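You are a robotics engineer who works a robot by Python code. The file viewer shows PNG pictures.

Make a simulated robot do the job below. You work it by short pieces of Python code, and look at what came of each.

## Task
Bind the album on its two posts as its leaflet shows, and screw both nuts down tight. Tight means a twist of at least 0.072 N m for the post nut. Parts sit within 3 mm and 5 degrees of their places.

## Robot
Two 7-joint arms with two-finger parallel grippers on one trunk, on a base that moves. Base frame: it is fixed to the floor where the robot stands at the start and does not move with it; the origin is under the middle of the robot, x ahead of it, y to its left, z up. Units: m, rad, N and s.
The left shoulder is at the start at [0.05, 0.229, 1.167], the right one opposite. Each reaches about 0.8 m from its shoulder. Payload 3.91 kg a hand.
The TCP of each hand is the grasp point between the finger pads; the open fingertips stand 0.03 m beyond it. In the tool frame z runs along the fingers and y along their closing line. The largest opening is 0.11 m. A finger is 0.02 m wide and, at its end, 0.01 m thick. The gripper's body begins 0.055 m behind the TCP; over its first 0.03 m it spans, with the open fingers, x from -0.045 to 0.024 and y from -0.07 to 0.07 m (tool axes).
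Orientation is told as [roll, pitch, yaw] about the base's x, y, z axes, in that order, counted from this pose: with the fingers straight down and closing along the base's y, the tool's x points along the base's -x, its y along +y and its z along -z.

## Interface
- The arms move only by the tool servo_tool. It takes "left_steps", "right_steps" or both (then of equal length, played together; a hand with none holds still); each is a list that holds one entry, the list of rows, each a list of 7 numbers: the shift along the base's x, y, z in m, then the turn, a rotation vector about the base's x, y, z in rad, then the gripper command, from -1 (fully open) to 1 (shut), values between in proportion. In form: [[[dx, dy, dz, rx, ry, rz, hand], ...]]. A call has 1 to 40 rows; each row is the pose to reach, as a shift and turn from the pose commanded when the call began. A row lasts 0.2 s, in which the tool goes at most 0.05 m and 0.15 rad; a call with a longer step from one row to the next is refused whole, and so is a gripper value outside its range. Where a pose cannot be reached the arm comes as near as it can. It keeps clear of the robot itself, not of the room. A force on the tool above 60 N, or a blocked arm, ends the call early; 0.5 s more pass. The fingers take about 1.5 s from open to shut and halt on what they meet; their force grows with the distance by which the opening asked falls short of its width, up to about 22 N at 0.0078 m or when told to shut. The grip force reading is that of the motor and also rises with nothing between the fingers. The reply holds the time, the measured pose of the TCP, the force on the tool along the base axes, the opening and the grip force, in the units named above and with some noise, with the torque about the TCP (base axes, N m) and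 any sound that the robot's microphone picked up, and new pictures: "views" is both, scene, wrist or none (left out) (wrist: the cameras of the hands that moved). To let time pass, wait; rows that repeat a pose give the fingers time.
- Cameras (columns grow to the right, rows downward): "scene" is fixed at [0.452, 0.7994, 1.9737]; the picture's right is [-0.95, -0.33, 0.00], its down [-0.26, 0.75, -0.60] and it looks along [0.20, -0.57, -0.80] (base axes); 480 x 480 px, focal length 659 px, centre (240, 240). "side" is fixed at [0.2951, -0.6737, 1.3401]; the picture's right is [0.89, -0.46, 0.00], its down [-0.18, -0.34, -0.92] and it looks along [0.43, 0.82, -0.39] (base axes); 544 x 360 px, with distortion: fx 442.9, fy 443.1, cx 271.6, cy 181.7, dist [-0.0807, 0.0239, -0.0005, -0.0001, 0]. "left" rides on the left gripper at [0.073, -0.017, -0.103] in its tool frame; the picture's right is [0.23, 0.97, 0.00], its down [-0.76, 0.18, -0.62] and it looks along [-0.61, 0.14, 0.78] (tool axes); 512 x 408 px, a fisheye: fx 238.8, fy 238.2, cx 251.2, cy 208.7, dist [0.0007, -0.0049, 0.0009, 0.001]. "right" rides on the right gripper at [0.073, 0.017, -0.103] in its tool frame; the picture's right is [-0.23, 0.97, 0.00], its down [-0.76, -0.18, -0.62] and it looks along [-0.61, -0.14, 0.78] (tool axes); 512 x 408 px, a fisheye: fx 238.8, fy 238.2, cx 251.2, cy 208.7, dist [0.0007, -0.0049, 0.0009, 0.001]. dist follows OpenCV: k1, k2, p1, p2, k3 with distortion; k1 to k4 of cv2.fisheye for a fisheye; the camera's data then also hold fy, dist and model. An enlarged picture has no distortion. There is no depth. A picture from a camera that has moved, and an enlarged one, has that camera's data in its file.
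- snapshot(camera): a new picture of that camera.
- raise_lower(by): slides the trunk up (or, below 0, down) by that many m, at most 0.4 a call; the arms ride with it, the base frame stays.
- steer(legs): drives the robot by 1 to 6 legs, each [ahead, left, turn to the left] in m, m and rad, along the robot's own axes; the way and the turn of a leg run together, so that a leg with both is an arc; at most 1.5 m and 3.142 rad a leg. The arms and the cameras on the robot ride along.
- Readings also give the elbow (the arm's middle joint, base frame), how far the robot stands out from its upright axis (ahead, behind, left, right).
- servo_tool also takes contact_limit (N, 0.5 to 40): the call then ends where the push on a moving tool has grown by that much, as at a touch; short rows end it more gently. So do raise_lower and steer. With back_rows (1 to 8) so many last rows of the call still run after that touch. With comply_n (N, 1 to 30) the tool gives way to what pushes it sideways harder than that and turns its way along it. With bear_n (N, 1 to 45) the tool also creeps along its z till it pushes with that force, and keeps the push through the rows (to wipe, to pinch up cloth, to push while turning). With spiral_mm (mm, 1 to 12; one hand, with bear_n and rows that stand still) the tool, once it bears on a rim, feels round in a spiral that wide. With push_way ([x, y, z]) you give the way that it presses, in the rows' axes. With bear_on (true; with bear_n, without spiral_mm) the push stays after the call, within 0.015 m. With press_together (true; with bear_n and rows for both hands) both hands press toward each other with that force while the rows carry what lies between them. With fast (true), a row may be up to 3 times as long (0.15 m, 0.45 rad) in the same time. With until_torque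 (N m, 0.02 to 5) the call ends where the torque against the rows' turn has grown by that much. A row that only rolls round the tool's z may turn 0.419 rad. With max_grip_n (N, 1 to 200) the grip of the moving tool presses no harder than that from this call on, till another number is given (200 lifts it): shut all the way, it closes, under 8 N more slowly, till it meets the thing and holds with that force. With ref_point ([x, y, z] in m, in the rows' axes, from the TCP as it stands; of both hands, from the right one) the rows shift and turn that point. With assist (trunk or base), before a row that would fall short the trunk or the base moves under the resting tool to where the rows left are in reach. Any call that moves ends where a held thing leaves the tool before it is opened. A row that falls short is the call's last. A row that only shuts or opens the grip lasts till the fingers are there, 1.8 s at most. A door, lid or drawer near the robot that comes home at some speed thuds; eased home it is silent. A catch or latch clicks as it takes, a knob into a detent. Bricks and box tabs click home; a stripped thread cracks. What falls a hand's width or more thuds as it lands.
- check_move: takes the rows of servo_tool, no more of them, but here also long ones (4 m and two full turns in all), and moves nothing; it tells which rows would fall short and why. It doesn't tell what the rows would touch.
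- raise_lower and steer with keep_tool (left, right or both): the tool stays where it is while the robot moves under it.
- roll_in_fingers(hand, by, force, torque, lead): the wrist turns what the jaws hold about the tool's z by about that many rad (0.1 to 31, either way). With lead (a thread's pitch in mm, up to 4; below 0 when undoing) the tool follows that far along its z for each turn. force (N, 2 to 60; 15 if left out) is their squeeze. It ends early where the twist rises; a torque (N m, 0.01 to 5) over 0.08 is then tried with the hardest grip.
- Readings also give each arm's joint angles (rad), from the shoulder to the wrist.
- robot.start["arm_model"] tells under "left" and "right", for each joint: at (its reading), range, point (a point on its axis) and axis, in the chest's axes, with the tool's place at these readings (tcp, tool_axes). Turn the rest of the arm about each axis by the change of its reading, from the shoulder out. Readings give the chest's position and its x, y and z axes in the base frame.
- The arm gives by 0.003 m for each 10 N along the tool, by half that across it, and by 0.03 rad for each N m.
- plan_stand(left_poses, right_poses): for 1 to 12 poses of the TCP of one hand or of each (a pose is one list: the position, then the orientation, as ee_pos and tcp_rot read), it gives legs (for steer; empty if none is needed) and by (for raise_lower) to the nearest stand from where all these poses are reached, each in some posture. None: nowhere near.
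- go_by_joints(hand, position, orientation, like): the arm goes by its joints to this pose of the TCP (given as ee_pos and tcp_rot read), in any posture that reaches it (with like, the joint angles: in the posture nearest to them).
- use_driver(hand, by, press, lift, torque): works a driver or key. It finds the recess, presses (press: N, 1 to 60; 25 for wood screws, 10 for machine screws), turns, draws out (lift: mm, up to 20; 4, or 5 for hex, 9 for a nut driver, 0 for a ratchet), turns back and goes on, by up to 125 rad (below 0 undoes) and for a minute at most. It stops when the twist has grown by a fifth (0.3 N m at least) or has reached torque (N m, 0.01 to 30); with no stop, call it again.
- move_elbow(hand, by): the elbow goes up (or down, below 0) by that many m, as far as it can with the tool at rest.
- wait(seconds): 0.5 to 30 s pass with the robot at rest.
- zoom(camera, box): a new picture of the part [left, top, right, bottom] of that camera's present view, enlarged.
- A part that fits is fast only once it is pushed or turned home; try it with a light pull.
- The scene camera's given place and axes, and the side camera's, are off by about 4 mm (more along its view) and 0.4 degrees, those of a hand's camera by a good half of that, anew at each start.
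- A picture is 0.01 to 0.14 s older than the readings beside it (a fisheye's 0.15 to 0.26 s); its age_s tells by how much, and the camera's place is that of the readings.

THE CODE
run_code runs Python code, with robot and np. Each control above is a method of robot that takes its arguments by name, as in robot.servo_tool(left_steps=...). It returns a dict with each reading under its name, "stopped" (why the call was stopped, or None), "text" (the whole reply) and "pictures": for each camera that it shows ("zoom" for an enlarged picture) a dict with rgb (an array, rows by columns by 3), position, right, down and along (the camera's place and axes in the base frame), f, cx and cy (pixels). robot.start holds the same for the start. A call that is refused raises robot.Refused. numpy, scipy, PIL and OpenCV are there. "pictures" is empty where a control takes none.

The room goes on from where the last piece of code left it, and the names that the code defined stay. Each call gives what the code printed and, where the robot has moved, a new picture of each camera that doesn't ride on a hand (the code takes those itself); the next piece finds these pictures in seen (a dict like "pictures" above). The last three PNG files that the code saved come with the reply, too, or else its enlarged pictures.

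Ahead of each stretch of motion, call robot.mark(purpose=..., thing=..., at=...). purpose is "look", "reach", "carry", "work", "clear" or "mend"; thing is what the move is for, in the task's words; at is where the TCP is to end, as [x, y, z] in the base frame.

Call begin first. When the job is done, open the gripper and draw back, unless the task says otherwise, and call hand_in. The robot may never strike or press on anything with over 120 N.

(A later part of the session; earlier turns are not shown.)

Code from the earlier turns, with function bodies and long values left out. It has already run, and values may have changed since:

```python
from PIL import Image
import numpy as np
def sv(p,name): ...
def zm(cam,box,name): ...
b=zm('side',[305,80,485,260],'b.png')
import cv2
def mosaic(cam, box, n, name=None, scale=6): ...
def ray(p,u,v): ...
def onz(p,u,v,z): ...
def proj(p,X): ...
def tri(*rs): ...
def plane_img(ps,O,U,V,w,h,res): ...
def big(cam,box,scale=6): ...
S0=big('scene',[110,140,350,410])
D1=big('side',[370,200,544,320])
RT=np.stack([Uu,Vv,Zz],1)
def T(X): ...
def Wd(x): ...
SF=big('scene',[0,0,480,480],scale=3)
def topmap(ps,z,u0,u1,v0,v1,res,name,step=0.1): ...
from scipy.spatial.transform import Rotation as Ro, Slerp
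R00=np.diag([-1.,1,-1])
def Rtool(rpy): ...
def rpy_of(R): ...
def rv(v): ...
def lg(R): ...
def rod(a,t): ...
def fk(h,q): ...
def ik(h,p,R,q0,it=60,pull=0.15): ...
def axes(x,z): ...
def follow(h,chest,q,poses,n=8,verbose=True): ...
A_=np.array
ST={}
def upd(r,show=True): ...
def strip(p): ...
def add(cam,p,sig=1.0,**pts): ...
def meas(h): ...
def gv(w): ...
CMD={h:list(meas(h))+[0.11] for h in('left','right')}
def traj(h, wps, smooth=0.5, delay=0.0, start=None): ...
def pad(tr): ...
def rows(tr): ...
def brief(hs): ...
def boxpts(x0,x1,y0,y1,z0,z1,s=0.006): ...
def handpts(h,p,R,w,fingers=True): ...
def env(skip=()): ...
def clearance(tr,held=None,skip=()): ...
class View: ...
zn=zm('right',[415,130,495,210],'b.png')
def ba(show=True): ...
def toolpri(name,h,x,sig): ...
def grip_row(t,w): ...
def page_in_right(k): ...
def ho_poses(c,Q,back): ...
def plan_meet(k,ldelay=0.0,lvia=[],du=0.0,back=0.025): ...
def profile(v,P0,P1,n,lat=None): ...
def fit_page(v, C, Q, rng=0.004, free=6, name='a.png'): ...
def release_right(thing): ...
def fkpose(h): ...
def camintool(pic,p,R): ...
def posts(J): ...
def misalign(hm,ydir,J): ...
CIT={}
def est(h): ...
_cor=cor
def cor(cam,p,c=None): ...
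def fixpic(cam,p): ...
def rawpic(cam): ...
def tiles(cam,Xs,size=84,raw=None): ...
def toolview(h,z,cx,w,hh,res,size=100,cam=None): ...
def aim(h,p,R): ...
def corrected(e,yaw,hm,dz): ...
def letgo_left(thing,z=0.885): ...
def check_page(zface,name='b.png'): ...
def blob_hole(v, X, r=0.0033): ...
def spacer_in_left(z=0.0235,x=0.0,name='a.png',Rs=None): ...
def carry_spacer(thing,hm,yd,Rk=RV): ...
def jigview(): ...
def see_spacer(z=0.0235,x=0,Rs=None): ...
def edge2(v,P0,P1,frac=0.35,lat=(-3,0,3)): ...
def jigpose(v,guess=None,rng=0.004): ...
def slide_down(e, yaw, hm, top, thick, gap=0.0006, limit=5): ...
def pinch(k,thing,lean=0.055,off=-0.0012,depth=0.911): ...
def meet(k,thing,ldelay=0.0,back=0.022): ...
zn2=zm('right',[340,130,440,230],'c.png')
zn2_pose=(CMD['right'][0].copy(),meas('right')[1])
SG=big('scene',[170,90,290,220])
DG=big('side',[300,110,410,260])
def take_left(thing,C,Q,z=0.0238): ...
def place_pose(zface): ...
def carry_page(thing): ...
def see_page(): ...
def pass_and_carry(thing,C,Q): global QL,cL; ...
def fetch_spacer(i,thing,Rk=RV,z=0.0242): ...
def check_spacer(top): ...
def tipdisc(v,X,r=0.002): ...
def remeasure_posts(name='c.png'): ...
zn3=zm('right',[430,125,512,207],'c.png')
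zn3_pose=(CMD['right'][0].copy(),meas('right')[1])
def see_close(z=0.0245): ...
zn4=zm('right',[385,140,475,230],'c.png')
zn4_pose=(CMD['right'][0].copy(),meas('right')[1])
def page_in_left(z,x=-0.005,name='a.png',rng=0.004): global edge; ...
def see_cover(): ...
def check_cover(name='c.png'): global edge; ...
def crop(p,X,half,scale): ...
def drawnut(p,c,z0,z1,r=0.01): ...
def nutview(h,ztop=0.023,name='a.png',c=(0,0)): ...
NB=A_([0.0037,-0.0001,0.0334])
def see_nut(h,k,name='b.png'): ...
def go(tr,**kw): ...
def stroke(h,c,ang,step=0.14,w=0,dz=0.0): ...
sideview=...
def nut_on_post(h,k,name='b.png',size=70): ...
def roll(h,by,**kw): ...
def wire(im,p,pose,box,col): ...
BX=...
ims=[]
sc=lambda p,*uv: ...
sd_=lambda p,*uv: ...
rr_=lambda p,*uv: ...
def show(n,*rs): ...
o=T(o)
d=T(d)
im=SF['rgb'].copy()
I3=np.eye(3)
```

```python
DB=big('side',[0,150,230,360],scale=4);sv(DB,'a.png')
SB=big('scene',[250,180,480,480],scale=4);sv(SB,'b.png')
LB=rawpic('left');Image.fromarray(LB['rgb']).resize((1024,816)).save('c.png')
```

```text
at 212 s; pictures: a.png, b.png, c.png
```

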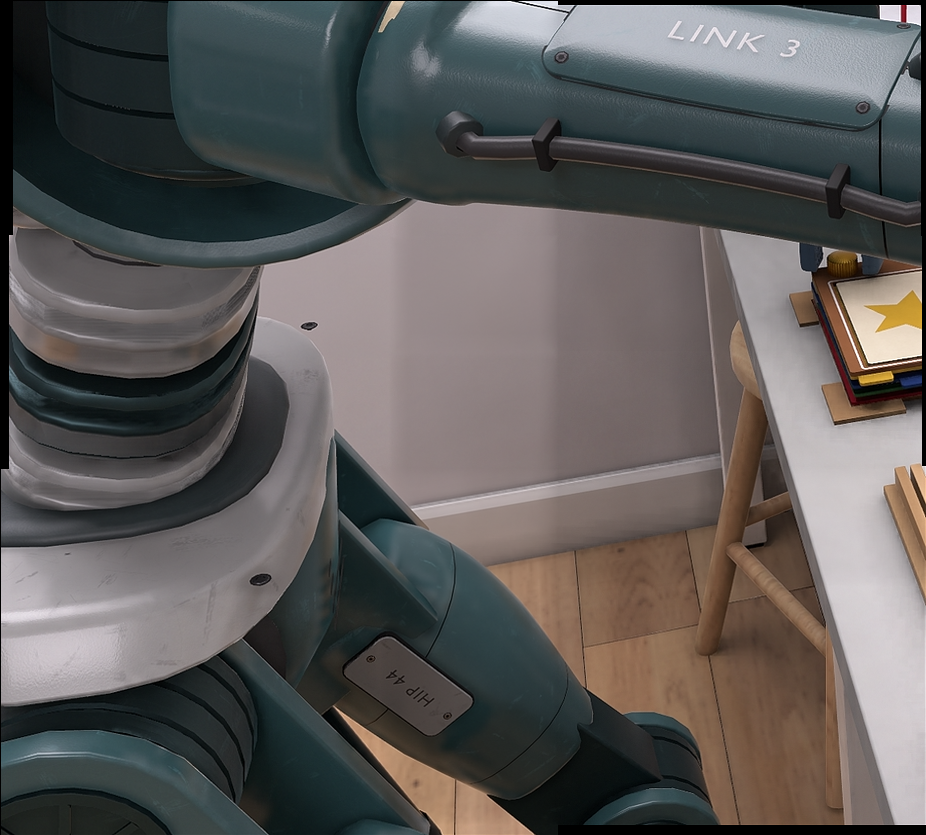

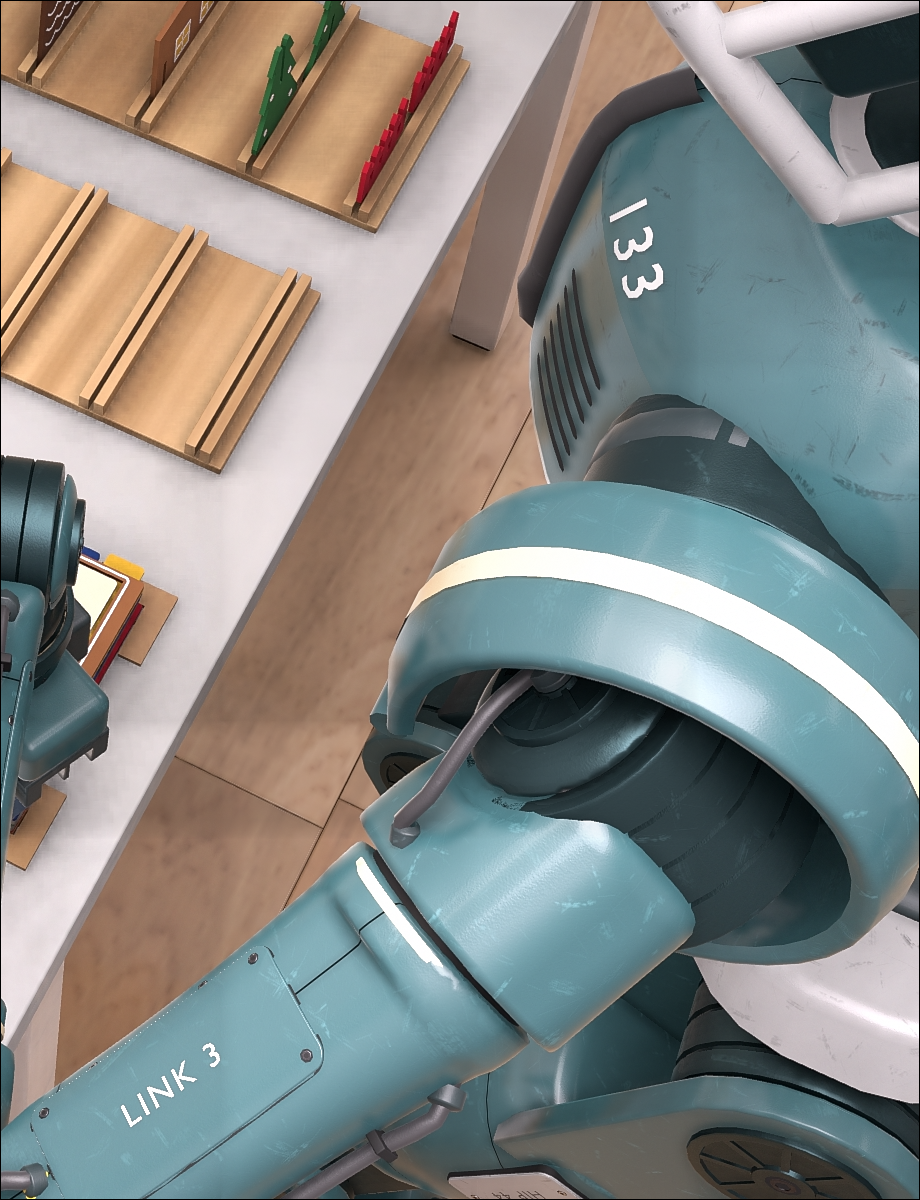

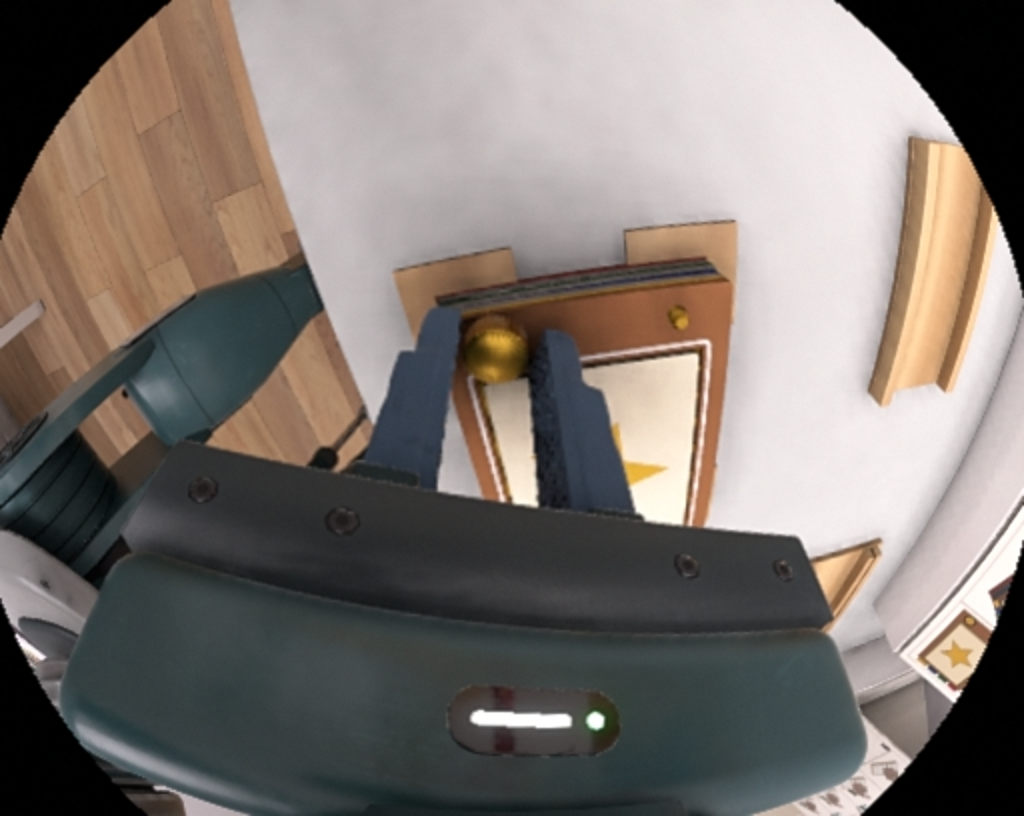

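```python
def cyl(r,z0,z1,s=0.005):
    a=np.linspace(0,6.283,int(6.283*r/s),endpoint=False);zs=np.linspace(z0,z1,max(2,int(abs(z1-z0)/s)+1))
    X=[[r*np.cos(t),r*np.sin(t),z] for z in zs for t in a]+[[k*r*np.cos(t),k*r*np.sin(t),z] for z in(z0,z1) for k in(0,.4,.75) for t in a[::2]];return A_(X)
PARTS={'body':boxpts(-.025,.025,-.057,.057,-.099,-.055,.005),'box':boxpts(-.046,-.024,-.019,.019,-.101,-.06,.005),'flange':cyl(.037,-.165,-.099),'cam':np.vstack([boxpts(.066,.104,.002,.036,-.135,-.093,.005),boxpts(.03,.07,0,.024,-.138,-.11,.005)])}
def fing(w): return np.vstack([boxpts(-.011,.011,s*w/2,s*(w/2+.012),0,.0305,.004) for s in(1,-1)]+[boxpts(-.014,.014,s*w/2,s*(w/2+.017),-.055,0,.004) for s in(1,-1)])
RL_=rv([0,np.radians(30),0])
EB={'leafA':([.878,0,.865],RL_,(0,.004,.022,.445,0,.3)),'leafG':([.878,0,.865],RL_,(0,.004,-.54,-.113,0,.3)),
 'plA':([0,0,0],I3,(.875,1.08,.019,.445,.8,.866)),'plG':([0,0,0],I3,(.875,1.08,-.54,-.11,.8,.866)),'wall':([0,0,0],I3,(1.075,1.2,-1,1,0,2)),
 'gable':([0,0,0],I3,(.816,.834,-.155,-.05,.8,.935)),'rackG':([0,0,0],I3,(.54,.76,-.185,-.03,.8,.9)),'nb':([0,0,0],I3,(.56,.68,.523,.66,.8,.94)),
 'propA':([0,0,0],I3,(1.0,1.07,.1,.4,.86,1.1)),'propG':([0,0,0],I3,(1.0,1.07,-.5,-.19,.86,1.1))}
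def sdf(X):
    out={}
    for k,(o,R,b_) in EB.items():
        Y=(X-A_(o))@R;lo=A_(b_[::2]);hi=A_(b_[1::2]);d=np.maximum(lo-Y,Y-hi)
        out[k]=(np.linalg.norm(np.maximum(d,0),axis=1)+np.minimum(d.max(1),0))
    return out
WR=np.vstack([cyl(.033,-.04,.04),cyl(.02,-.046,.046),cyl(.009,0.04,.058)])
def armclear(p,R,w,SH,ez=(1.05,1.16)):
    res=[];Wp=p-R[:,2]*.19;sets={k:(v@R.T+p,0) for k,v in PARTS.items()};sets['fing']=(fing(w)@R.T+p,0)
    d=Wp-SH;L=np.linalg.norm(d);d/=L;a=(L*L+.3106**2-.3007**2)/2/L;rho=np.sqrt(max(1e-6,.3106**2-a*a));c=SH+d*a
    e1=np.cross(d,[0,0,1.]);e1/=np.linalg.norm(e1);e2=np.cross(e1,d)
    for z in ez:
        s=np.clip((z-c[2])/rho/e2[2],-.8,.8);E=c+rho*(e2*s+e1*np.sqrt(1-s*s));f=(Wp-E)/np.linalg.norm(Wp-E)
        ax=np.cross(f,R[:,2]);ax/=np.linalg.norm(ax)
        sets['wrist%.2f'%z]=(WR@axes(R[:,2],ax).T+Wp,0)
        ss=np.linspace(0.03,.3,28);sets['fore%.2f'%z]=(Wp-np.outer(ss,f),np.interp(ss,[0,.18,.22,.3],[.038,.046,.052,.07]))
    for k,(X,r_) in sets.items():
        for n,dd in sdf(X).items(): res.append((float((dd-r_).min()),k,n))
    return sorted(res),L
def Rg(yaw,tilt,lean): return rv([0,0,np.radians(yaw)])@rv([np.radians(-lean),0,0])@rv([0,np.radians(-tilt),0])@R00
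NG=A_([0.970,-0.063,0.808])
for stand in([0.285,0.20,25],[0.27,0.22,30]):
    SH=A_([stand[0],stand[1],1.167])+rv([0,0,np.radians(stand[2])])@A_([.05,-.229,0]);print(stand,SH)
    out=[]
    for yaw in(-45,-30,-20,-10,0,10,20):
        for tilt in(0,5,10,15):
            for lean in(0,3):
                R=Rg(yaw,tilt,lean);res,L=armclear(NG-R[:,2]*.0275,R,.034,SH);out.append((round(res[0][0],4),yaw,tilt,lean,round(L,3),res[0][1:],round(res[1][0],4),res[1][1:]))
    for o in sorted(out,reverse=True)[:8]: print(o)
    for o in [o for o in sorted(out,reverse=True) if o[3]==0][:4]: print(o)
```

```text
[0.285, 0.2, 25] [0.42709497 0.01358643 1.167     ]
(0.0125, -20, 15, 3, np.float64(0.518), ('body', 'leafG'), 0.0144, ('fing', 'plG'))
(0.0125, -20, 10, 3, np.float64(0.534), ('body', 'leafG'), 0.0135, ('fing', 'plG'))
(0.0123, -20, 5, 3, np.float64(0.551), ('body', 'leafG'), 0.0126, ('fing', 'plG'))
(0.0121, 0, 0, 3, np.float64(0.565), ('wrist1.16', 'leafG'), 0.0122, ('wrist1.05', 'leafG'))
(0.0119, 10, 0, 3, np.float64(0.563), ('wrist1.16', 'leafG'), 0.0121, ('wrist1.05', 'leafG'))
(0.0117, -10, 0, 3, np.float64(0.567), ('body', 'leafG'), 0.012, ('wrist1.16', 'leafG'))
(0.0115, 20, 0, 3, np.float64(0.561), ('wrist1.16', 'leafG'), 0.0117, ('fing', 'plG'))
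(0.0114, -20, 0, 3, np.float64(0.569), ('wrist1.16', 'leafG'), 0.0115, ('wrist1.05', 'leafG'))
(0.0074, -30, 5, 0, np.float64(0.55), ('cam', 'leafA'), 0.0098, ('body', 'leafG'))
(0.0067, -20, 10, 0, np.float64(0.531), ('body', 'leafG'), 0.012, ('fing', 'plG'))
(0.0066, -20, 15, 0, np.float64(0.515), ('body', 'leafG'), 0.0129, ('fing', 'plG'))
(0.0065, -20, 5, 0, np.float64(0.549), ('body', 'leafG'), 0.0095, ('wrist1.16', 'leafG'))
[0.27, 0.22, 30] [0.42780127 0.04668018 1.167     ]
(0.013, 0, 0, 3, np.float64(0.569), ('wrist1.16', 'leafG'), 0.013, ('wrist1.05', 'leafG'))
(0.0125, 10, 0, 3, np.float64(0.567), ('fing', 'plG'), 0.0127, ('wrist1.16', 'leafG'))
(0.0125, -20, 15, 3, np.float64(0.521), ('body', 'leafG'), 0.0144, ('fing', 'plG'))
(0.0125, -20, 10, 3, np.float64(0.538), ('body', 'leafG'), 0.0135, ('fing', 'plG'))
(0.0123, -20, 5, 3, np.float64(0.555), ('body', 'leafG'), 0.0126, ('fing', 'plG'))
(0.0117, 20, 0, 3, np.float64(0.565), ('fing', 'plG'), 0.0123, ('wrist1.16', 'leafG'))
(0.0117, -10, 0, 3, np.float64(0.571), ('body', 'leafG'), 0.0125, ('fing', 'plG'))
(0.0117, -20, 0, 3, np.float64(0.573), ('fing', 'plG'), 0.0121, ('body', 'leafG'))
(0.0074, -30, 5, 0, np.float64(0.554), ('cam', 'leafA'), 0.0098, ('body', 'leafG'))
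(0.0067, -20, 10, 0, np.float64(0.536), ('body', 'leafG'), 0.012, ('fing', 'plG'))
(0.0066, -20, 15, 0, np.float64(0.519), ('body', 'leafG'), 0.0129, ('fing', 'plG'))
(0.0065, -20, 5, 0, np.float64(0.553), ('body', 'leafG'), 0.01, ('wrist1.05', 'leafG'))
at 212 s; pictures: none, as the robot has not moved
```

```python
stand=[0.30,0.165,20];Rs_=rv([0,0,np.radians(stand[2])]);ch=A_([stand[0],stand[1],1.167]);SH=ch+Rs_@A_([.05,-.229,0]);print(SH)
way=[A_([0.86,-0.046,0.985]),A_([0.885,-0.046,0.955]),A_([0.962,-0.046,0.872]),A_([0.970,-0.048,0.855]),A_([0.970,-0.052,0.8356])]
q=A_(ST['right_joint angles']);p0,R0_,_,_=fk('right',q);p0=ch+Rs_@p0;R0_=Rs_@R0_
for s in np.linspace(0,1,12): q,er,P=ik('right',Rs_.T@(p0+(way[0]-p0)*s-ch),Rs_.T@rv(lg(R00@R0_.T)*s)@R0_,q,it=12)
print(lg(R00@R0_.T),q.round(2),er)
for a_,b_ in zip(way[:-1],way[1:]):
    for s in(0.33,0.67,1):
        p=a_+(b_-a_)*s;res,L=armclear(p,R00,.054,SH,ez=(1.07,1.17));q,er,P=ik('right',Rs_.T@(p-ch),Rs_.T@R00,q,it=12)
        print(p.round(3),round(L,3),[(round(x[0]*1000),)+x[1:] for x in res[:3]],q.round(2),round(er,4),(ch+Rs_@P[3]).round(2))
pB=A_([0.626,0.377,0.865])
for s in np.linspace(0,1,12): q,er,P=ik('right',Rs_.T@(way[0]+(pB-way[0])*s-ch),Rs_.T@rv([0,0,-1.57*s])@R00,q,it=12)
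print(q.round(2),er,(ch+Rs_@P[3]).round(2))
```

```text
[ 0.42530724 -0.0330886   1.167     ]
[ 0.44065644 -0.77760135  2.02555803] [ 1.69  1.2  -1.69  1.69 -1.53  1.55 -2.31] 2.518107501410731e-05
[ 0.868 -0.046  0.975] 0.443 [(25, 'fing', 'gable'), (48, 'fing', 'leafG'), (48, 'fing', 'leafA')] [ 1.64  1.19 -1.66  1.65 -1.55  1.54 -2.33] 0.0 [ 0.65 -0.25  1.17]
[ 0.877 -0.046  0.965] 0.452 [(32, 'fing', 'gable'), (38, 'fing', 'leafG'), (39, 'fing', 'leafA')] [ 1.6   1.17 -1.64  1.61 -1.56  1.52 -2.35] 0.0 [ 0.65 -0.25  1.17]
[ 0.885 -0.046  0.955] 0.46 [(31, 'fing', 'leafG'), (32, 'fing', 'leafA'), (40, 'fing', 'gable')] [ 1.56  1.14 -1.63  1.57 -1.57  1.5  -2.37] 0.0 [ 0.66 -0.24  1.16]
[ 0.91  -0.046  0.928] 0.488 [(14, 'body', 'leafG'), (14, 'body', 'leafA'), (23, 'fing', 'leafG')] [ 1.5   1.07 -1.63  1.43 -1.59  1.45 -2.44] 0.0 [ 0.67 -0.22  1.15]
[ 0.937 -0.046  0.899] 0.517 [(10, 'body', 'leafG'), (11, 'body', 'leafA'), (23, 'fing', 'leafG')] [ 1.44  0.99 -1.62  1.26 -1.59  1.4  -2.52] 0.0 [ 0.68 -0.2   1.14]
[ 0.962 -0.046  0.872] 0.547 [(10, 'body', 'leafG'), (11, 'body', 'leafA'), (21, 'fing', 'plG')] [ 1.38  0.89 -1.6   1.06 -1.59  1.36 -2.62] 0.0 [ 0.7  -0.18  1.13]
[ 0.965 -0.047  0.866] 0.551 [(9, 'body', 'leafG'), (12, 'body', 'leafA'), (19, 'fing', 'plG')] [ 1.37  0.87 -1.59  1.03 -1.59  1.35 -2.63] 0.0001 [ 0.7  -0.17  1.12]
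[ 0.967 -0.047  0.861] 0.555 [(10, 'body', 'leafG'), (13, 'body', 'leafA'), (18, 'wrist1.07', 'leafG')] [ 1.35  0.86 -1.58  1.   -1.6   1.34 -2.65] 0.0001 [ 0.7  -0.17  1.12]
[ 0.97  -0.048  0.855] 0.558 [(12, 'body', 'leafG'), (16, 'body', 'leafA'), (16, 'wrist1.07', 'leafG')] [ 1.34  0.84 -1.58  0.97 -1.6   1.33 -2.66] 0.0001 [ 0.7  -0.16  1.12]
[ 0.97  -0.049  0.849] 0.56 [(14, 'body', 'leafG'), (15, 'wrist1.07', 'leafG'), (15, 'wrist1.17', 'leafG')] [ 1.32  0.84 -1.57  0.96 -1.6   1.32 -2.67] 0.0001 [ 0.7  -0.16  1.11]
[ 0.97  -0.051  0.842] 0.561 [(13, 'wrist1.07', 'leafG'), (13, 'wrist1.17', 'leafG'), (15, 'fing', 'plG')] [ 1.31  0.83 -1.57  0.95 -1.6   1.31 -2.68] 0.0001 [ 0.7  -0.16  1.11]
[ 0.97  -0.052  0.836] 0.563 [(11, 'wrist1.07', 'leafG'), (11, 'wrist1.17', 'leafG'), (14, 'fing', 'plG')] [ 1.29  0.83 -1.56  0.93 -1.6   1.3  -2.69] 0.0001 [ 0.7  -0.16  1.11]
[ 1.43 -0.01 -1.78  1.52 -1.7   1.36  0.34] 1.7587551203899147e-05 [0.7  0.09 1.12]
at 212 s; pictures: none, as the robot has not moved
```

```python
p,R,w=CMD['left'];pk=A_([0.56,0.52,0.995])
tr={'left':traj('left',[(p+[0,0,0.03],R,0.03,0.08),([p[0],p[1]+0.02,0.96],R,0.03,0.2),(pk,R,0.03,0.2)])}
if clearance(tr).min()>0.02:
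    robot.mark(purpose='clear',thing='first post nut',at=Wd(pk).tolist());r=go(tr)
    c0=T(ST['chest position']);h0=np.arctan2(*T(ST['chest axes'][0])[1::-1]);print(c0,h0)
    turn=np.radians(20)-h0;d=A_([stand[0]-c0[0],stand[1]-c0[1],0]);leg=rv([0,0,-h0-turn/2])@d/np.sinc(turn/2/np.pi)
    robot.mark(purpose='reach',thing='second post nut',at=Wd(way[-1]).tolist())
    r=upd(robot.steer(legs=[[float(leg[0]),float(leg[1]),float(turn)]]))
    print(T(ST['chest position']),T(ST['chest axes'][0]))
    c1=T(ST['chest position']);h1=np.arctan2(*T(ST['chest axes'][0])[1::-1]);Y=rv([0,0,h1-h0])
    for h in CMD: CMD[h]=[c1+Y@(CMD[h][0]-c0),Y@CMD[h][1],CMD[h][2]]
    brief(CMD)
```

```text
hands [99 99 99 99 99 99 99 99 99 99]
  L-env [48 52 64 84 99 84 61 49 45 45]
  R-env [99 99 99 99 99 99 99 99 99 99]
  every row is in reach
["left joints allow a turn about the tool's z of: [1.745, -4.014]"]
  left t 214.7 p [0.5595 0.5196 0.9954] dp [-0.5 -0.4  0.4] dr [ 0.01  -0.004 -0.   ] F [-0.   0.3 -0.7] M [ 0.05 -0.02 -0.01] w 0.0297 0.1
[0.24864523 0.18761128 1.1673    ] -0.0014796743001639627
time: 219.5
left_ee_pos: [0.5905, 0.4761, 0.9951]
left_tcp_rot: [0.0, 0.011, -1.913]
left_ft_force: [-0.2, -0.2, 0.1]
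left_wrist_torque: [-0.03, 0.0, 0.02]
left_grip_width: 0.0297
left_grip_force: 0.1
left_joint angles: [0.955, 1.484, -0.864, 2.332, 1.587, -1.677, -1.161]
left_elbow: [0.3609, 0.6638, 1.1536]
right_ee_pos: [0.775, 0.0502, 1.0795]
right_tcp_rot: [-0.74, -0.009, -2.411]
right_ft_force: [-0.5, -0.6, 0.3]
right_wrist_torque: [0.02, 0.03, 0.02]
right_grip_width: 0.0302
right_grip_force: 0.0
right_joint angles: [1.44, 0.607, -1.189, 1.401, -0.988, 1.721, 0.267]
right_elbow: [0.6526, -0.2454, 1.1379]
trunk travel left (down, up): [-0.388, 0.115]
robot x, y, heading: [0.3044, 0.1241, 0.075]
stands out: [0.597, 0.295, 0.601, 0.463]
chest position: [0.3072, 0.1215, 1.1677]
chest axes: [[0.9971, 0.0763, 0.0], [-0.0763, 0.9971, 0.0], [0.0, 0.0, 1.0]]
stops so far: 1
stopped in leg 1: the robot was blocked (the scanner: something stands in the base's way); the commanded pose is now the measured one
[0.28293365 0.17053633 1.1677    ] [0.97083224 0.23982256 0.        ]
  left t 219.5 p [0.5038 0.567  0.9951] dp [-1.1 -1.2 -0.3] dr [ 0.011 -0.002  0.   ] F [-0.2 -0.2  0.1] M [-0.03 -0.    0.02] w 0.0297 0.1
  right t 219.5 p [0.7561 0.1774 1.0795] dp [ 2.  -0.1 -2.3] dr [-0.003  0.011 -0.011] F [-0.4 -0.7  0.3] M [0.01 0.03 0.02] w 0.0302 0.0
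at 220 s; pictures: scene, side
```

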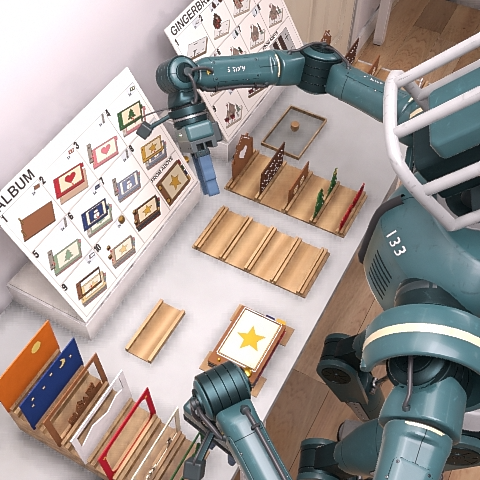

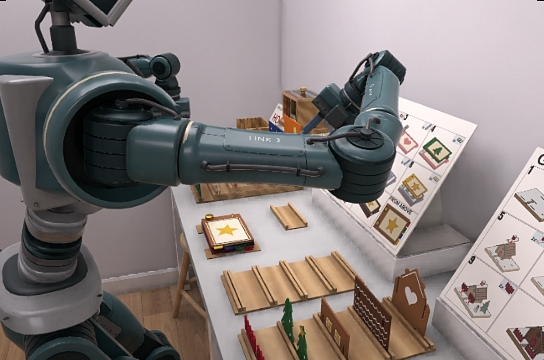

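```python
for h in CMD: CMD[h]=list(meas(h))+[CMD[h][2]]
ch=T(ST['chest position']);Rs_=rv([0,0,h1]);SH=ch+Rs_@A_([.05,-.229,0]);print(SH)
RN=Rg(0,6,0)
tipway=[A_([0.865,-0.046,0.962]),A_([0.89,-0.046,0.925]),A_([0.965,-0.046,0.842]),A_([0.970,-0.047,0.825]),A_([0.970,-0.052,0.8085])]
way=[x-RN[:,2]*.0275 for x in tipway]
q=A_(ST['right_joint angles']);p0,R0_=CMD['right'][:2]
for s in np.linspace(0,1,12): q,er,P=ik('right',Rs_.T@(p0+(way[0]-p0)*s-ch),Rs_.T@rv(lg(RN@R0_.T)*s)@R0_,q,it=12)
print(q.round(2),er)
for a_,b_ in zip(way[:-1],way[1:]):
    for s in(0.33,0.67,1):
        p=a_+(b_-a_)*s;res,L=armclear(p,RN,.054,SH,ez=(1.07,1.17));q,er,P=ik('right',Rs_.T@(p-ch),Rs_.T@RN,q,it=12)
        print(p.round(3),round(L,3),[(round(x[0]*1000),)+x[1:] for x in res[:3]],q.round(2),round(er,4),(ch+Rs_@P[3]).round(2))
tr={'right':traj('right',[(way[0],RN,0.054,0.2),(way[1],RN,0.054,0.06)])}
for p,R,w in tr['right']: print([(round(x[0]*1000),)+x[1:] for x in armclear(p,R,w,SH,ez=(1.1,1.2))[0][:1]],end='')
print(robot.check_move(**rows({'right':tr['right']+[(x,RN,0.054) for x in way[2:]]}))['text'])
```

```text
[ 0.38639307 -0.03978996  1.1677    ]
[ 1.69  1.03 -1.71  1.59 -1.58  1.47 -2.34] 2.456454970492063e-05
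[ 0.87  -0.046  0.977] 0.464 [(31, 'fing', 'gable'), (45, 'fing', 'leafG'), (46, 'fing', 'leafA')] [ 1.65  1.01 -1.68  1.55 -1.6   1.45 -2.36] 0.0 [ 0.62 -0.24  1.18]
[ 0.879 -0.046  0.965] 0.473 [(36, 'fing', 'leafG'), (37, 'fing', 'leafA'), (37, 'fing', 'gable')] [ 1.61  0.99 -1.67  1.5  -1.62  1.43 -2.38] 0.0 [ 0.63 -0.24  1.17]
[ 0.887 -0.046  0.952] 0.482 [(29, 'fing', 'leafG'), (30, 'fing', 'leafA'), (42, 'fing', 'gable')] [ 1.57  0.97 -1.66  1.46 -1.63  1.41 -2.4 ] 0.0 [ 0.63 -0.23  1.17]
[ 0.912 -0.046  0.925] 0.509 [(16, 'body', 'leafG'), (17, 'body', 'leafA'), (23, 'fing', 'leafG')] [ 1.51  0.89 -1.65  1.31 -1.64  1.36 -2.47] 0.0 [ 0.64 -0.21  1.15]
[ 0.937 -0.046  0.897] 0.537 [(10, 'body', 'leafG'), (11, 'body', 'leafA'), (23, 'fing', 'leafG')] [ 1.45  0.8  -1.64  1.13 -1.64  1.31 -2.56] 0.0 [ 0.66 -0.19  1.14]
[ 0.962 -0.046  0.869] 0.567 [(10, 'body', 'leafG'), (11, 'body', 'leafA'), (20, 'fing', 'plG')] [ 1.39  0.69 -1.62  0.9  -1.63  1.26 -2.67] 0.0001 [ 0.67 -0.16  1.12]
[ 0.964 -0.046  0.864] 0.569 [(10, 'body', 'leafG'), (11, 'body', 'leafA'), (20, 'fing', 'plG')] [ 1.38  0.68 -1.61  0.88 -1.63  1.26 -2.68] 0.0001 [ 0.67 -0.15  1.12]
[ 0.965 -0.047  0.858] 0.572 [(9, 'body', 'leafG'), (12, 'body', 'leafA'), (19, 'fing', 'plG')] [ 1.36  0.67 -1.6   0.85 -1.64  1.25 -2.7 ] 0.0001 [ 0.67 -0.15  1.11]
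[ 0.967 -0.047  0.852] 0.575 [(9, 'body', 'leafG'), (12, 'body', 'leafA'), (19, 'fing', 'plG')] [ 1.35  0.65 -1.6   0.83 -1.64  1.24 -2.71] 0.0001 [ 0.67 -0.15  1.11]
[ 0.967 -0.049  0.847] 0.576 [(8, 'body', 'leafG'), (14, 'body', 'leafA'), (17, 'fing', 'plG')] [ 1.34  0.65 -1.59  0.81 -1.64  1.23 -2.72] 0.0001 [ 0.67 -0.15  1.11]
[ 0.967 -0.05   0.841] 0.578 [(9, 'body', 'leafG'), (16, 'fing', 'plG'), (17, 'body', 'leafA')] [ 1.33  0.65 -1.59  0.8  -1.64  1.22 -2.73] 0.0001 [ 0.67 -0.15  1.11]
[ 0.967 -0.052  0.836] 0.579 [(10, 'body', 'leafG'), (14, 'fing', 'plG'), (15, 'wrist1.07', 'leafG')] [ 1.32  0.64 -1.58  0.79 -1.64  1.21 -2.74] 0.0001 [ 0.67 -0.14  1.1 ]
[(102, 'cam', 'propA')][(103, 'cam', 'propA')][(106, 'cam', 'propA')][(111, 'cam', 'propA')][(116, 'wrist1.20', 'propA')][(114, 'wrist1.20', 'propA')][(109, 'body', 'leafA')][(102, 'body', 'leafA')][(96, 'body', 'leafA')][(91, 'body', 'leafA')][(87, 'body', 'leafA')][(85, 'body', 'leafA')][(75, 'fing', 'gable')][(60, 'fing', 'gable')][(49, 'fing', 'gable')][(41, 'fing', 'gable')][(35, 'fing', 'gable')][(30, 'fing', 'gable')][(29, 'fing', 'gable')][(30, 'fing', 'gable')][(34, 'fing', 'gable')][(33, 'fing', 'leafG')][(30, 'fing', 'leafG')][(29, 'fing', 'leafG')]every row is in reach
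at 220 s; pictures: scene, side
```

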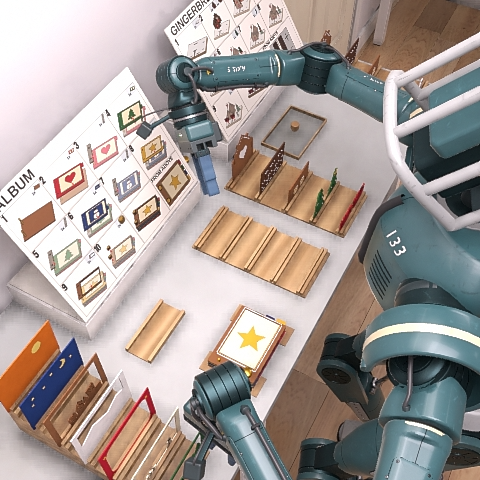

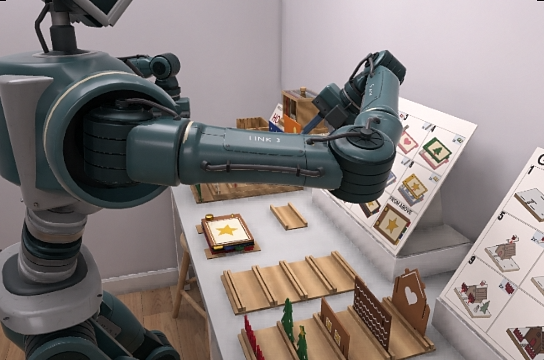

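```python
Mr=[camintool(_cor('right',rawpic('right')),*meas('right'))]+[camintool(_cor('right',z_),*ps_) for z_,ps_ in((zn2,zn2_pose),(zn3,zn3_pose),(zn4,zn4_pose))]
print([m[0].round(4) for m in Mr])
CIT['right']=[np.mean([m[0] for m in Mr],0),Ro.from_matrix(A_([m[1] for m in Mr])).mean().as_matrix()]
robot.mark(purpose='reach',thing='second post nut',at=Wd(way[-1]).tolist())
tr={'right':traj('right',[(way[0],RN,0.054,0.2),(way[1]+[-.002,0,.003],RN,0.054,0.06),(way[1],RN,0.054,0.015)])}
r=go(tr);print(T(ST['right_elbow']),ST['right_joint angles'])
vt=toolview('right',0.030,0.0,0.06,0.09,0.0001,size=70);p,R=vt.tool
vt.save('a.png',[p+R@A_([sx*.01065,sy*(ST['right_grip_width']/2+.0012),.03]) for sx in(1,-1) for sy in(1,-1)])
vg=View('right',[0.93,-0.046,0.812],0.24,0.2,0.00025).save('b.png',[[.970,-.063,.812],[.878,.022,.865],[.878,-.113,.865],[.898,.022,.8996],[.898,-.113,.8996],[.876,.02,.802],[.876,-.111,.802]])
```

```text
[array([ 0.07  ,  0.0163, -0.1017]), array([ 0.0717,  0.0156, -0.1009]), array([ 0.0707,  0.0151, -0.101 ]), array([ 0.0704,  0.0169, -0.1007])]
["right joints allow a turn about the tool's z of: [5.411, -0.524]", 'stops so far: 1']
  right t 224.7 p [ 0.8855 -0.0466  0.9533] dp [-1.6 -0.6  1. ] dr [-0.003  0.003 -0.002] F [-0.3  0.6 -0.4] M [-0.02 -0.   -0.02] w 0.0533 0.0
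[ 0.63196894 -0.22903613  1.1676    ] [1.58, 0.972, -1.665, 1.464, -1.63, 1.412, -2.396]
at 225 s; pictures: scene, side, a.png, b.png
```

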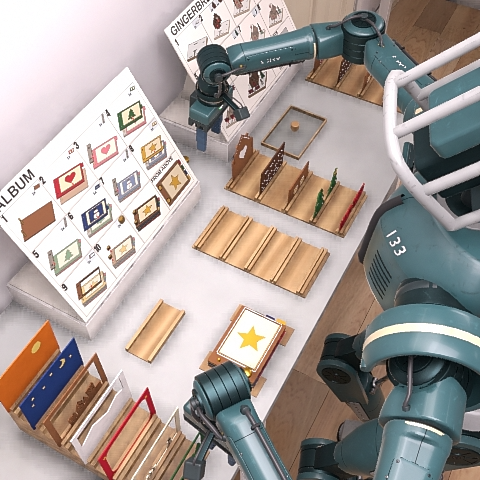

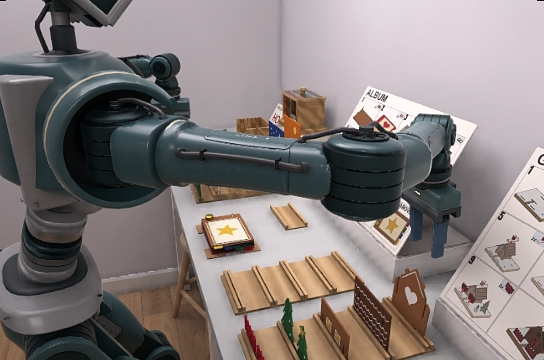

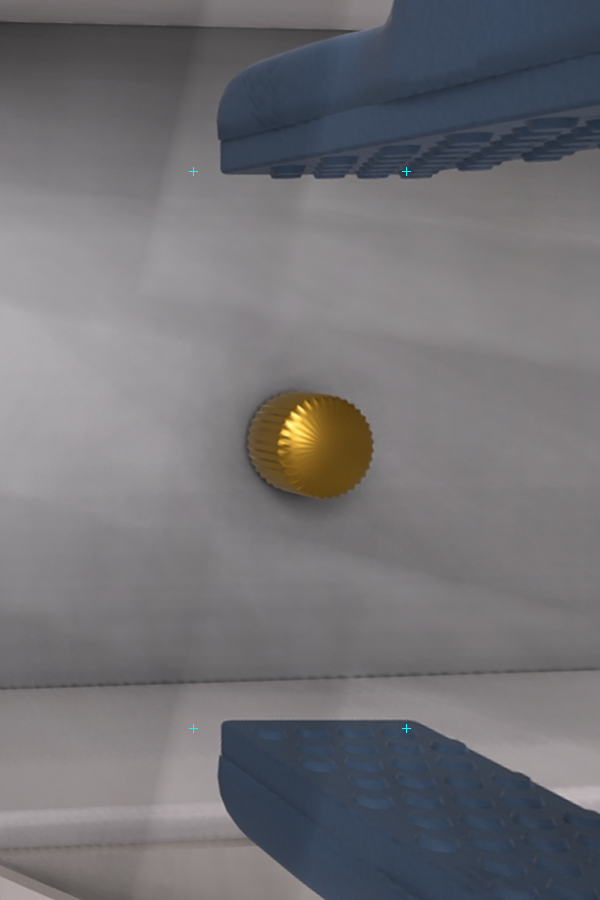

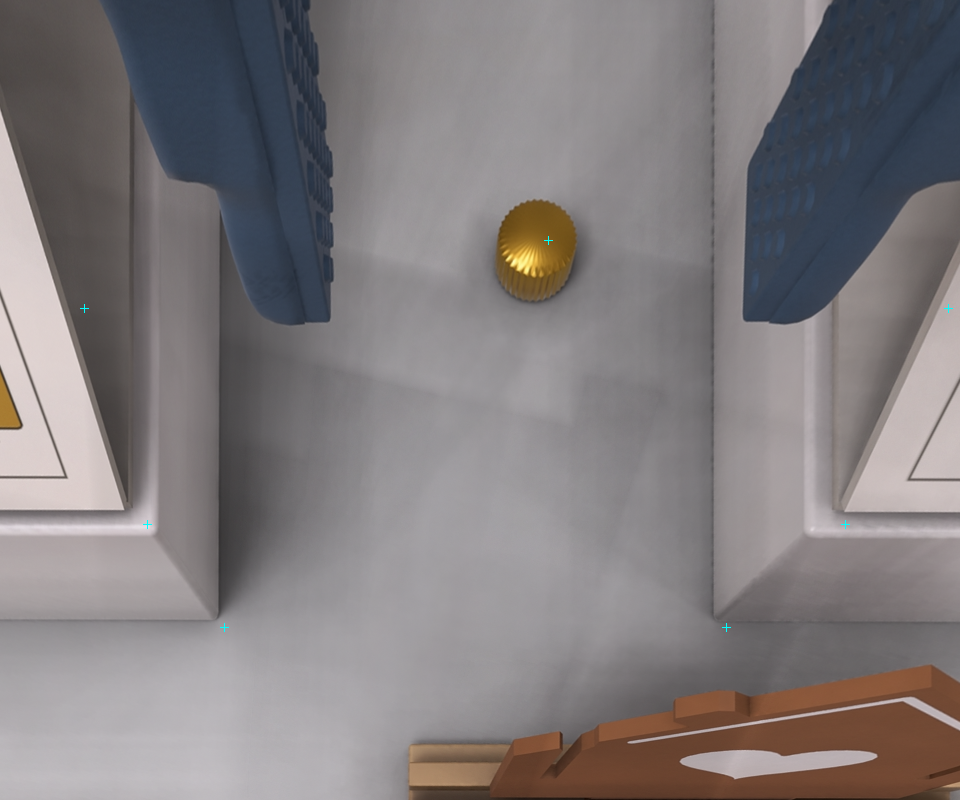

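```python
CIT['right'][0]=A_([0.0742,0.016,-0.1036])
def nutmark(v,c,z0,name):
    for z in(z0,z0+.01):
        for t in np.linspace(0,6.283,36):
            x,y=v.px([c[0]+.0099*np.cos(t),c[1]+.0099*np.sin(t),z]);cv2.circle(v.im,(int(x),int(y)),1,(0,255,255),-1)
    return v.save(name)
o,d=vg.ray(537,238.5);p,R=est('right');o=p+R@CIT['right'][0];N2=o+d*(0.812-o[2])/d[2];print(N2)
for uv,z in(((127,508),.866),((843,510),.866),((218,618),.802),((714,619),.802)):
    d=vg.ray(*uv)[1];print((o+d*(z-o[2])/d[2]).round(4))
vc_=-0.0435
w2=A_([0.963,vc_,0.842])-RN[:,2]*.0275;w3=A_([N2[0],vc_-0.0005,0.822])-RN[:,2]*.0275
tr={'right':traj('right',[(way[1]+[0.008,0.0025,-0.009],RN,0.054,0.04),(w2,RN,0.054,0.07),(w3,RN,0.054,0.03)])}
print(robot.check_move(**rows(tr))['text'])
r=go(tr);print(T(ST['right_elbow']),ST['right_joint angles'])
vg2=View('right',N2+[-0.005,0.015,0],0.15,0.07,0.00012,size=70);nutmark(vg2,N2,0.802,'a.png')
zm('scene',[140,50,280,190],'b.png');zm('side',[390,110,544,300],'c.png');
```

```text
[ 0.96816129 -0.06048545  0.812     ]
[0.8779 0.0263 0.866 ]
[ 0.8775 -0.1129  0.866 ]
[0.8754 0.0221 0.802 ]
[ 0.8751 -0.1083  0.802 ]
every row is in reach
["right joints allow a turn about the tool's z of: [5.585, -0.175]", 'stops so far: 1']
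  right t 228.0 p [ 0.9645 -0.0443  0.8509] dp [-0.7 -0.3  1.6] dr [-0.    -0.003 -0.001] F [-0.8 -0.1  0.7] M [-0.02 -0.01 -0.06] w 0.0533 0.1
[ 0.67293312 -0.14786184  1.115     ] [1.372, 0.663, -1.655, 0.852, -1.602, 1.215, -2.69]
at 228 s; pictures: scene, side, a.png, b.png, c.png
```

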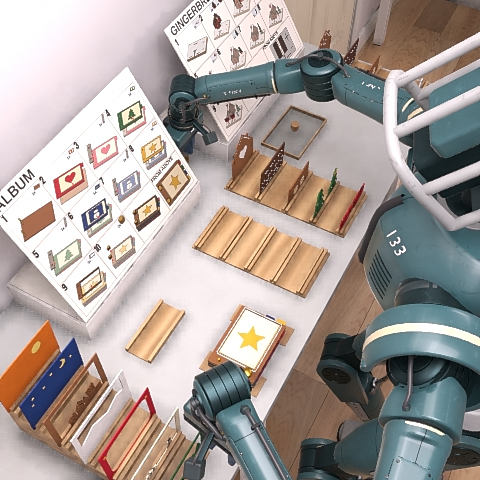

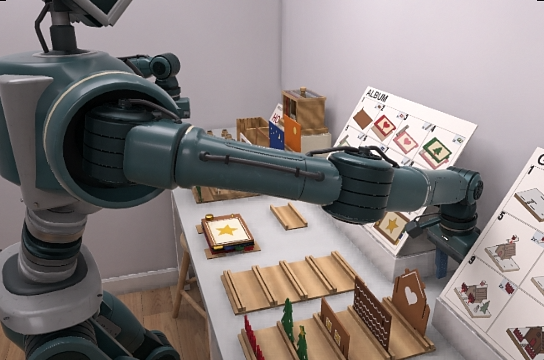

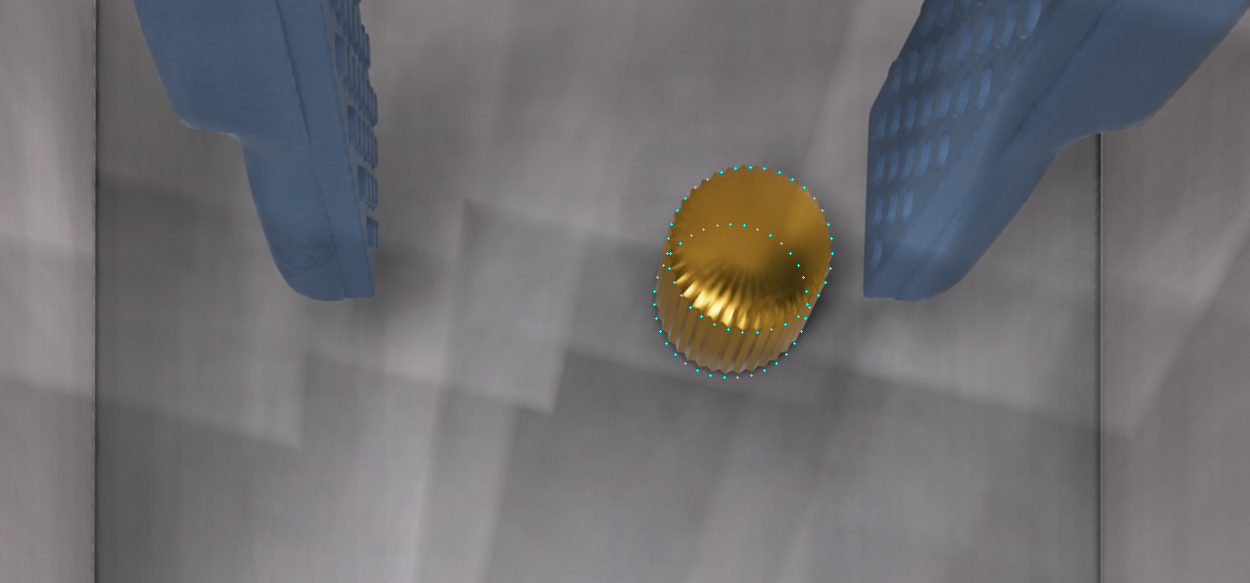

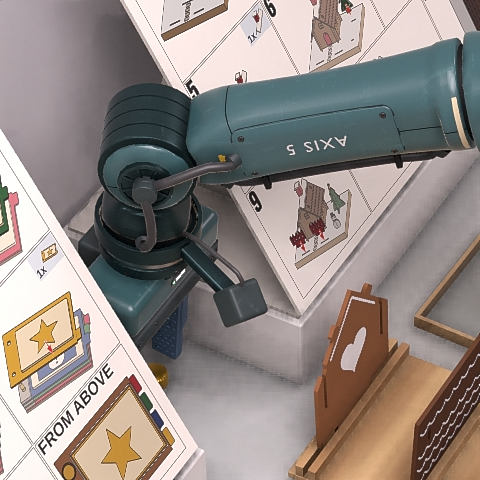

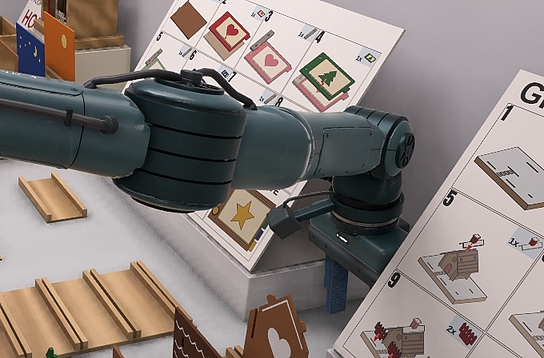

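```python
w4=A_([0.9683,-0.051,0.8076])-RN[:,2]*.0275
tr={'right':grip_row(traj('right',[((w3+w4)/2+[0,0.0015,0],RN,0.05,0.03),(w4,RN,0.045,0.02)],smooth=0.3),0)}
r=go(tr,max_grip_n=15)
def nut_in_hand(h,name='a.png'):
    p,R=est(h);c=p+R@NB;v=View(h,c+[0,0,0.01],0.05,0.05,0.00006,size=60);return nutmark(v,c,c[2],name)
p,R=est('right');NB=R.T@(A_([0.9683,-0.051,0.802])-p);NB[1]=0;print(NB)
v_=nut_in_hand('right');RG=R.copy()
```

```text
["right joints allow a turn about the tool's z of: [5.585, -0.175]", 'stops so far: 1']
  right t 230.9 p [ 0.9649 -0.0512  0.8364] dp [-0.5 -0.2  1.5] dr [-0.    -0.003 -0.001] F [0.5 0.6 1.1] M [-0.01 -0.05  0.01] w 0.0185 12.8
[0.00069383 0.         0.03306722]
at 231 s; pictures: scene, side, a.png
```

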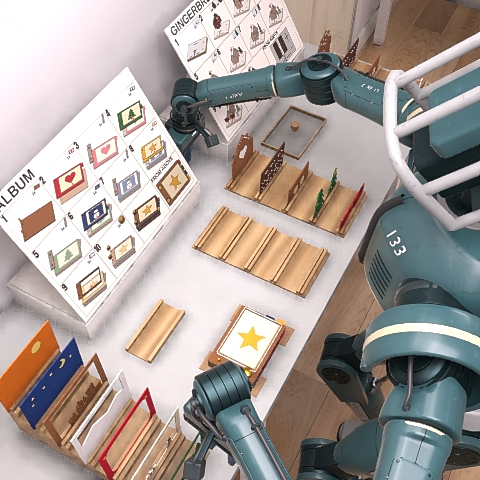

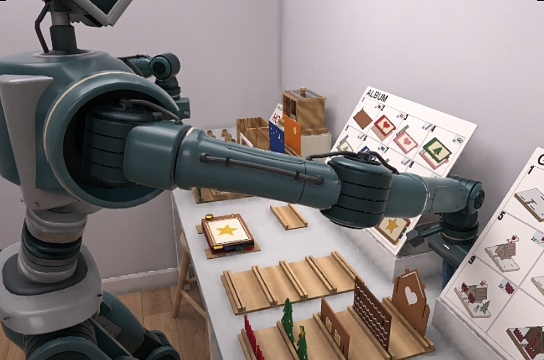

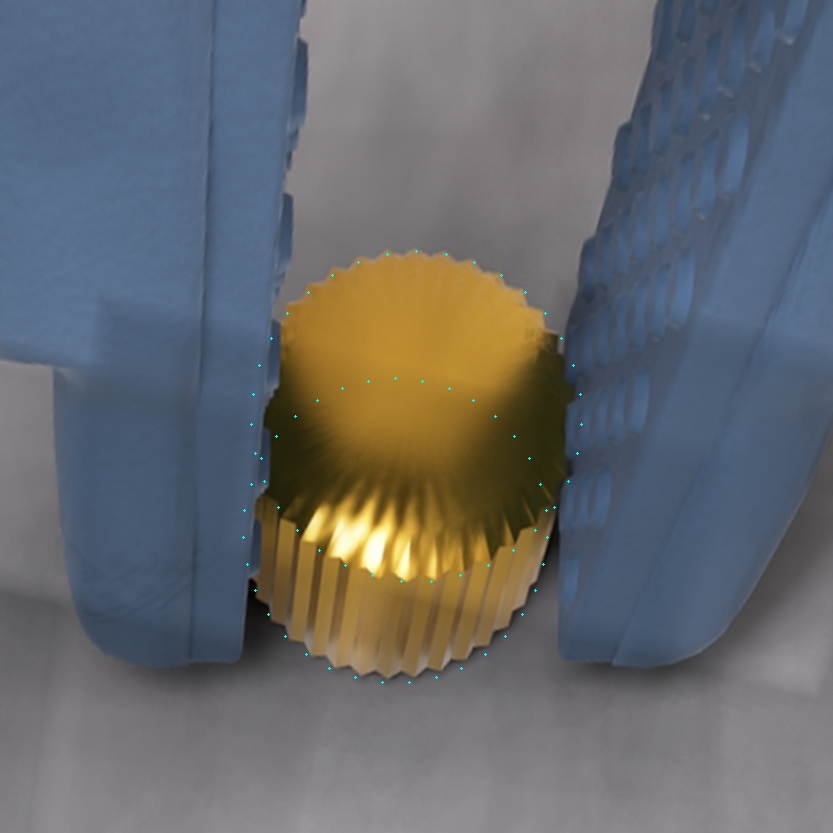

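```python
POST=A_([0.5955,0.3768,0.8325])
RP=rv([0,0,-np.pi/2])@RN;ph=POST+[0.03,0,0.005]-RP@NB
w1=way[1]+[0,0.0025,0];w0=way[0]+[0,0.0025,0]
tr={'right':traj('right',[(w3+[0,0.0005,-0.004],RN,0,0.03),(w2,RN,0,0.05),(w1,RN,0,0.09),(w0,RN,0,0.14),(ph+[0,0,0.035],RP,0,0.22),(ph+[0,0,0.003],RP,0,0.06),(ph,RP,0,0.012)])}
print(len(tr['right']),[round(armclear(p,R,0.02,SH,ez=(1.09,1.17))[0][0][0]*1000) for p,R,w in tr['right']])
c=clearance(tr)
if c[0]>0.03 and len(tr['right'])<=40:
    robot.mark(purpose='carry',thing='second post nut',at=Wd(ph-[0,0,0.006]).tolist());r=go(tr)
    print(T(ST['right_elbow']),ST['right_joint angles'])
    e=see_nut('right',1);v_=nut_in_hand('right');sideview()
```

```text
31 [10, 10, 11, 9, 8, 8, 8, 8, 8, 13, 28, 44, 34, 22, 29, 57, 85, 97, 107, 120, 120, 120, 123, 105, 76, 56, 44, 37, 34, 33, 33]
  hands [99 99 99 99 99 99 99 99 99 99 99 99 99 99 99 99 99 99 99 99 99 99 99 96 71 63 59 59 59 59 59]
  L-env [62 62 62 62 62 62 62 62 62 62 62 62 62 62 62 62 62 62 62 62 62 62 62 62 62 62 62 62 62 62 62]
  R-env [ 3  5  6  4  3  0  1  1  0  0 11 29 41 29 38 67 89 99 99 99 99 99 99 94 64 45 33 27 25 25 25]
  every row is in reach
["right joints allow a turn about the tool's z of: [2.793, -3.142]", 'stops so far: 1']
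  right t 237.6 p [0.6245 0.3782 0.8705] dp [-1.  -1.4  0. ] dr [-0.001 -0.     0.003] F [ 0.7  0.7 -0.5] M [0.02 0.   0.01] w 0.0185 13.0
[0.65537308 0.10551483 1.113     ] [1.391, -0.182, -1.724, 1.295, -1.691, 1.511, 0.169]
jig [0.5953 0.402  0.8036 0.0013] inliers 32 32
post minus nut [ 0.14  2.05 -4.65] tilt [ 0.0003 -0.1058]
at 238 s; pictures: scene, side, b.png, a.png, c.png
```

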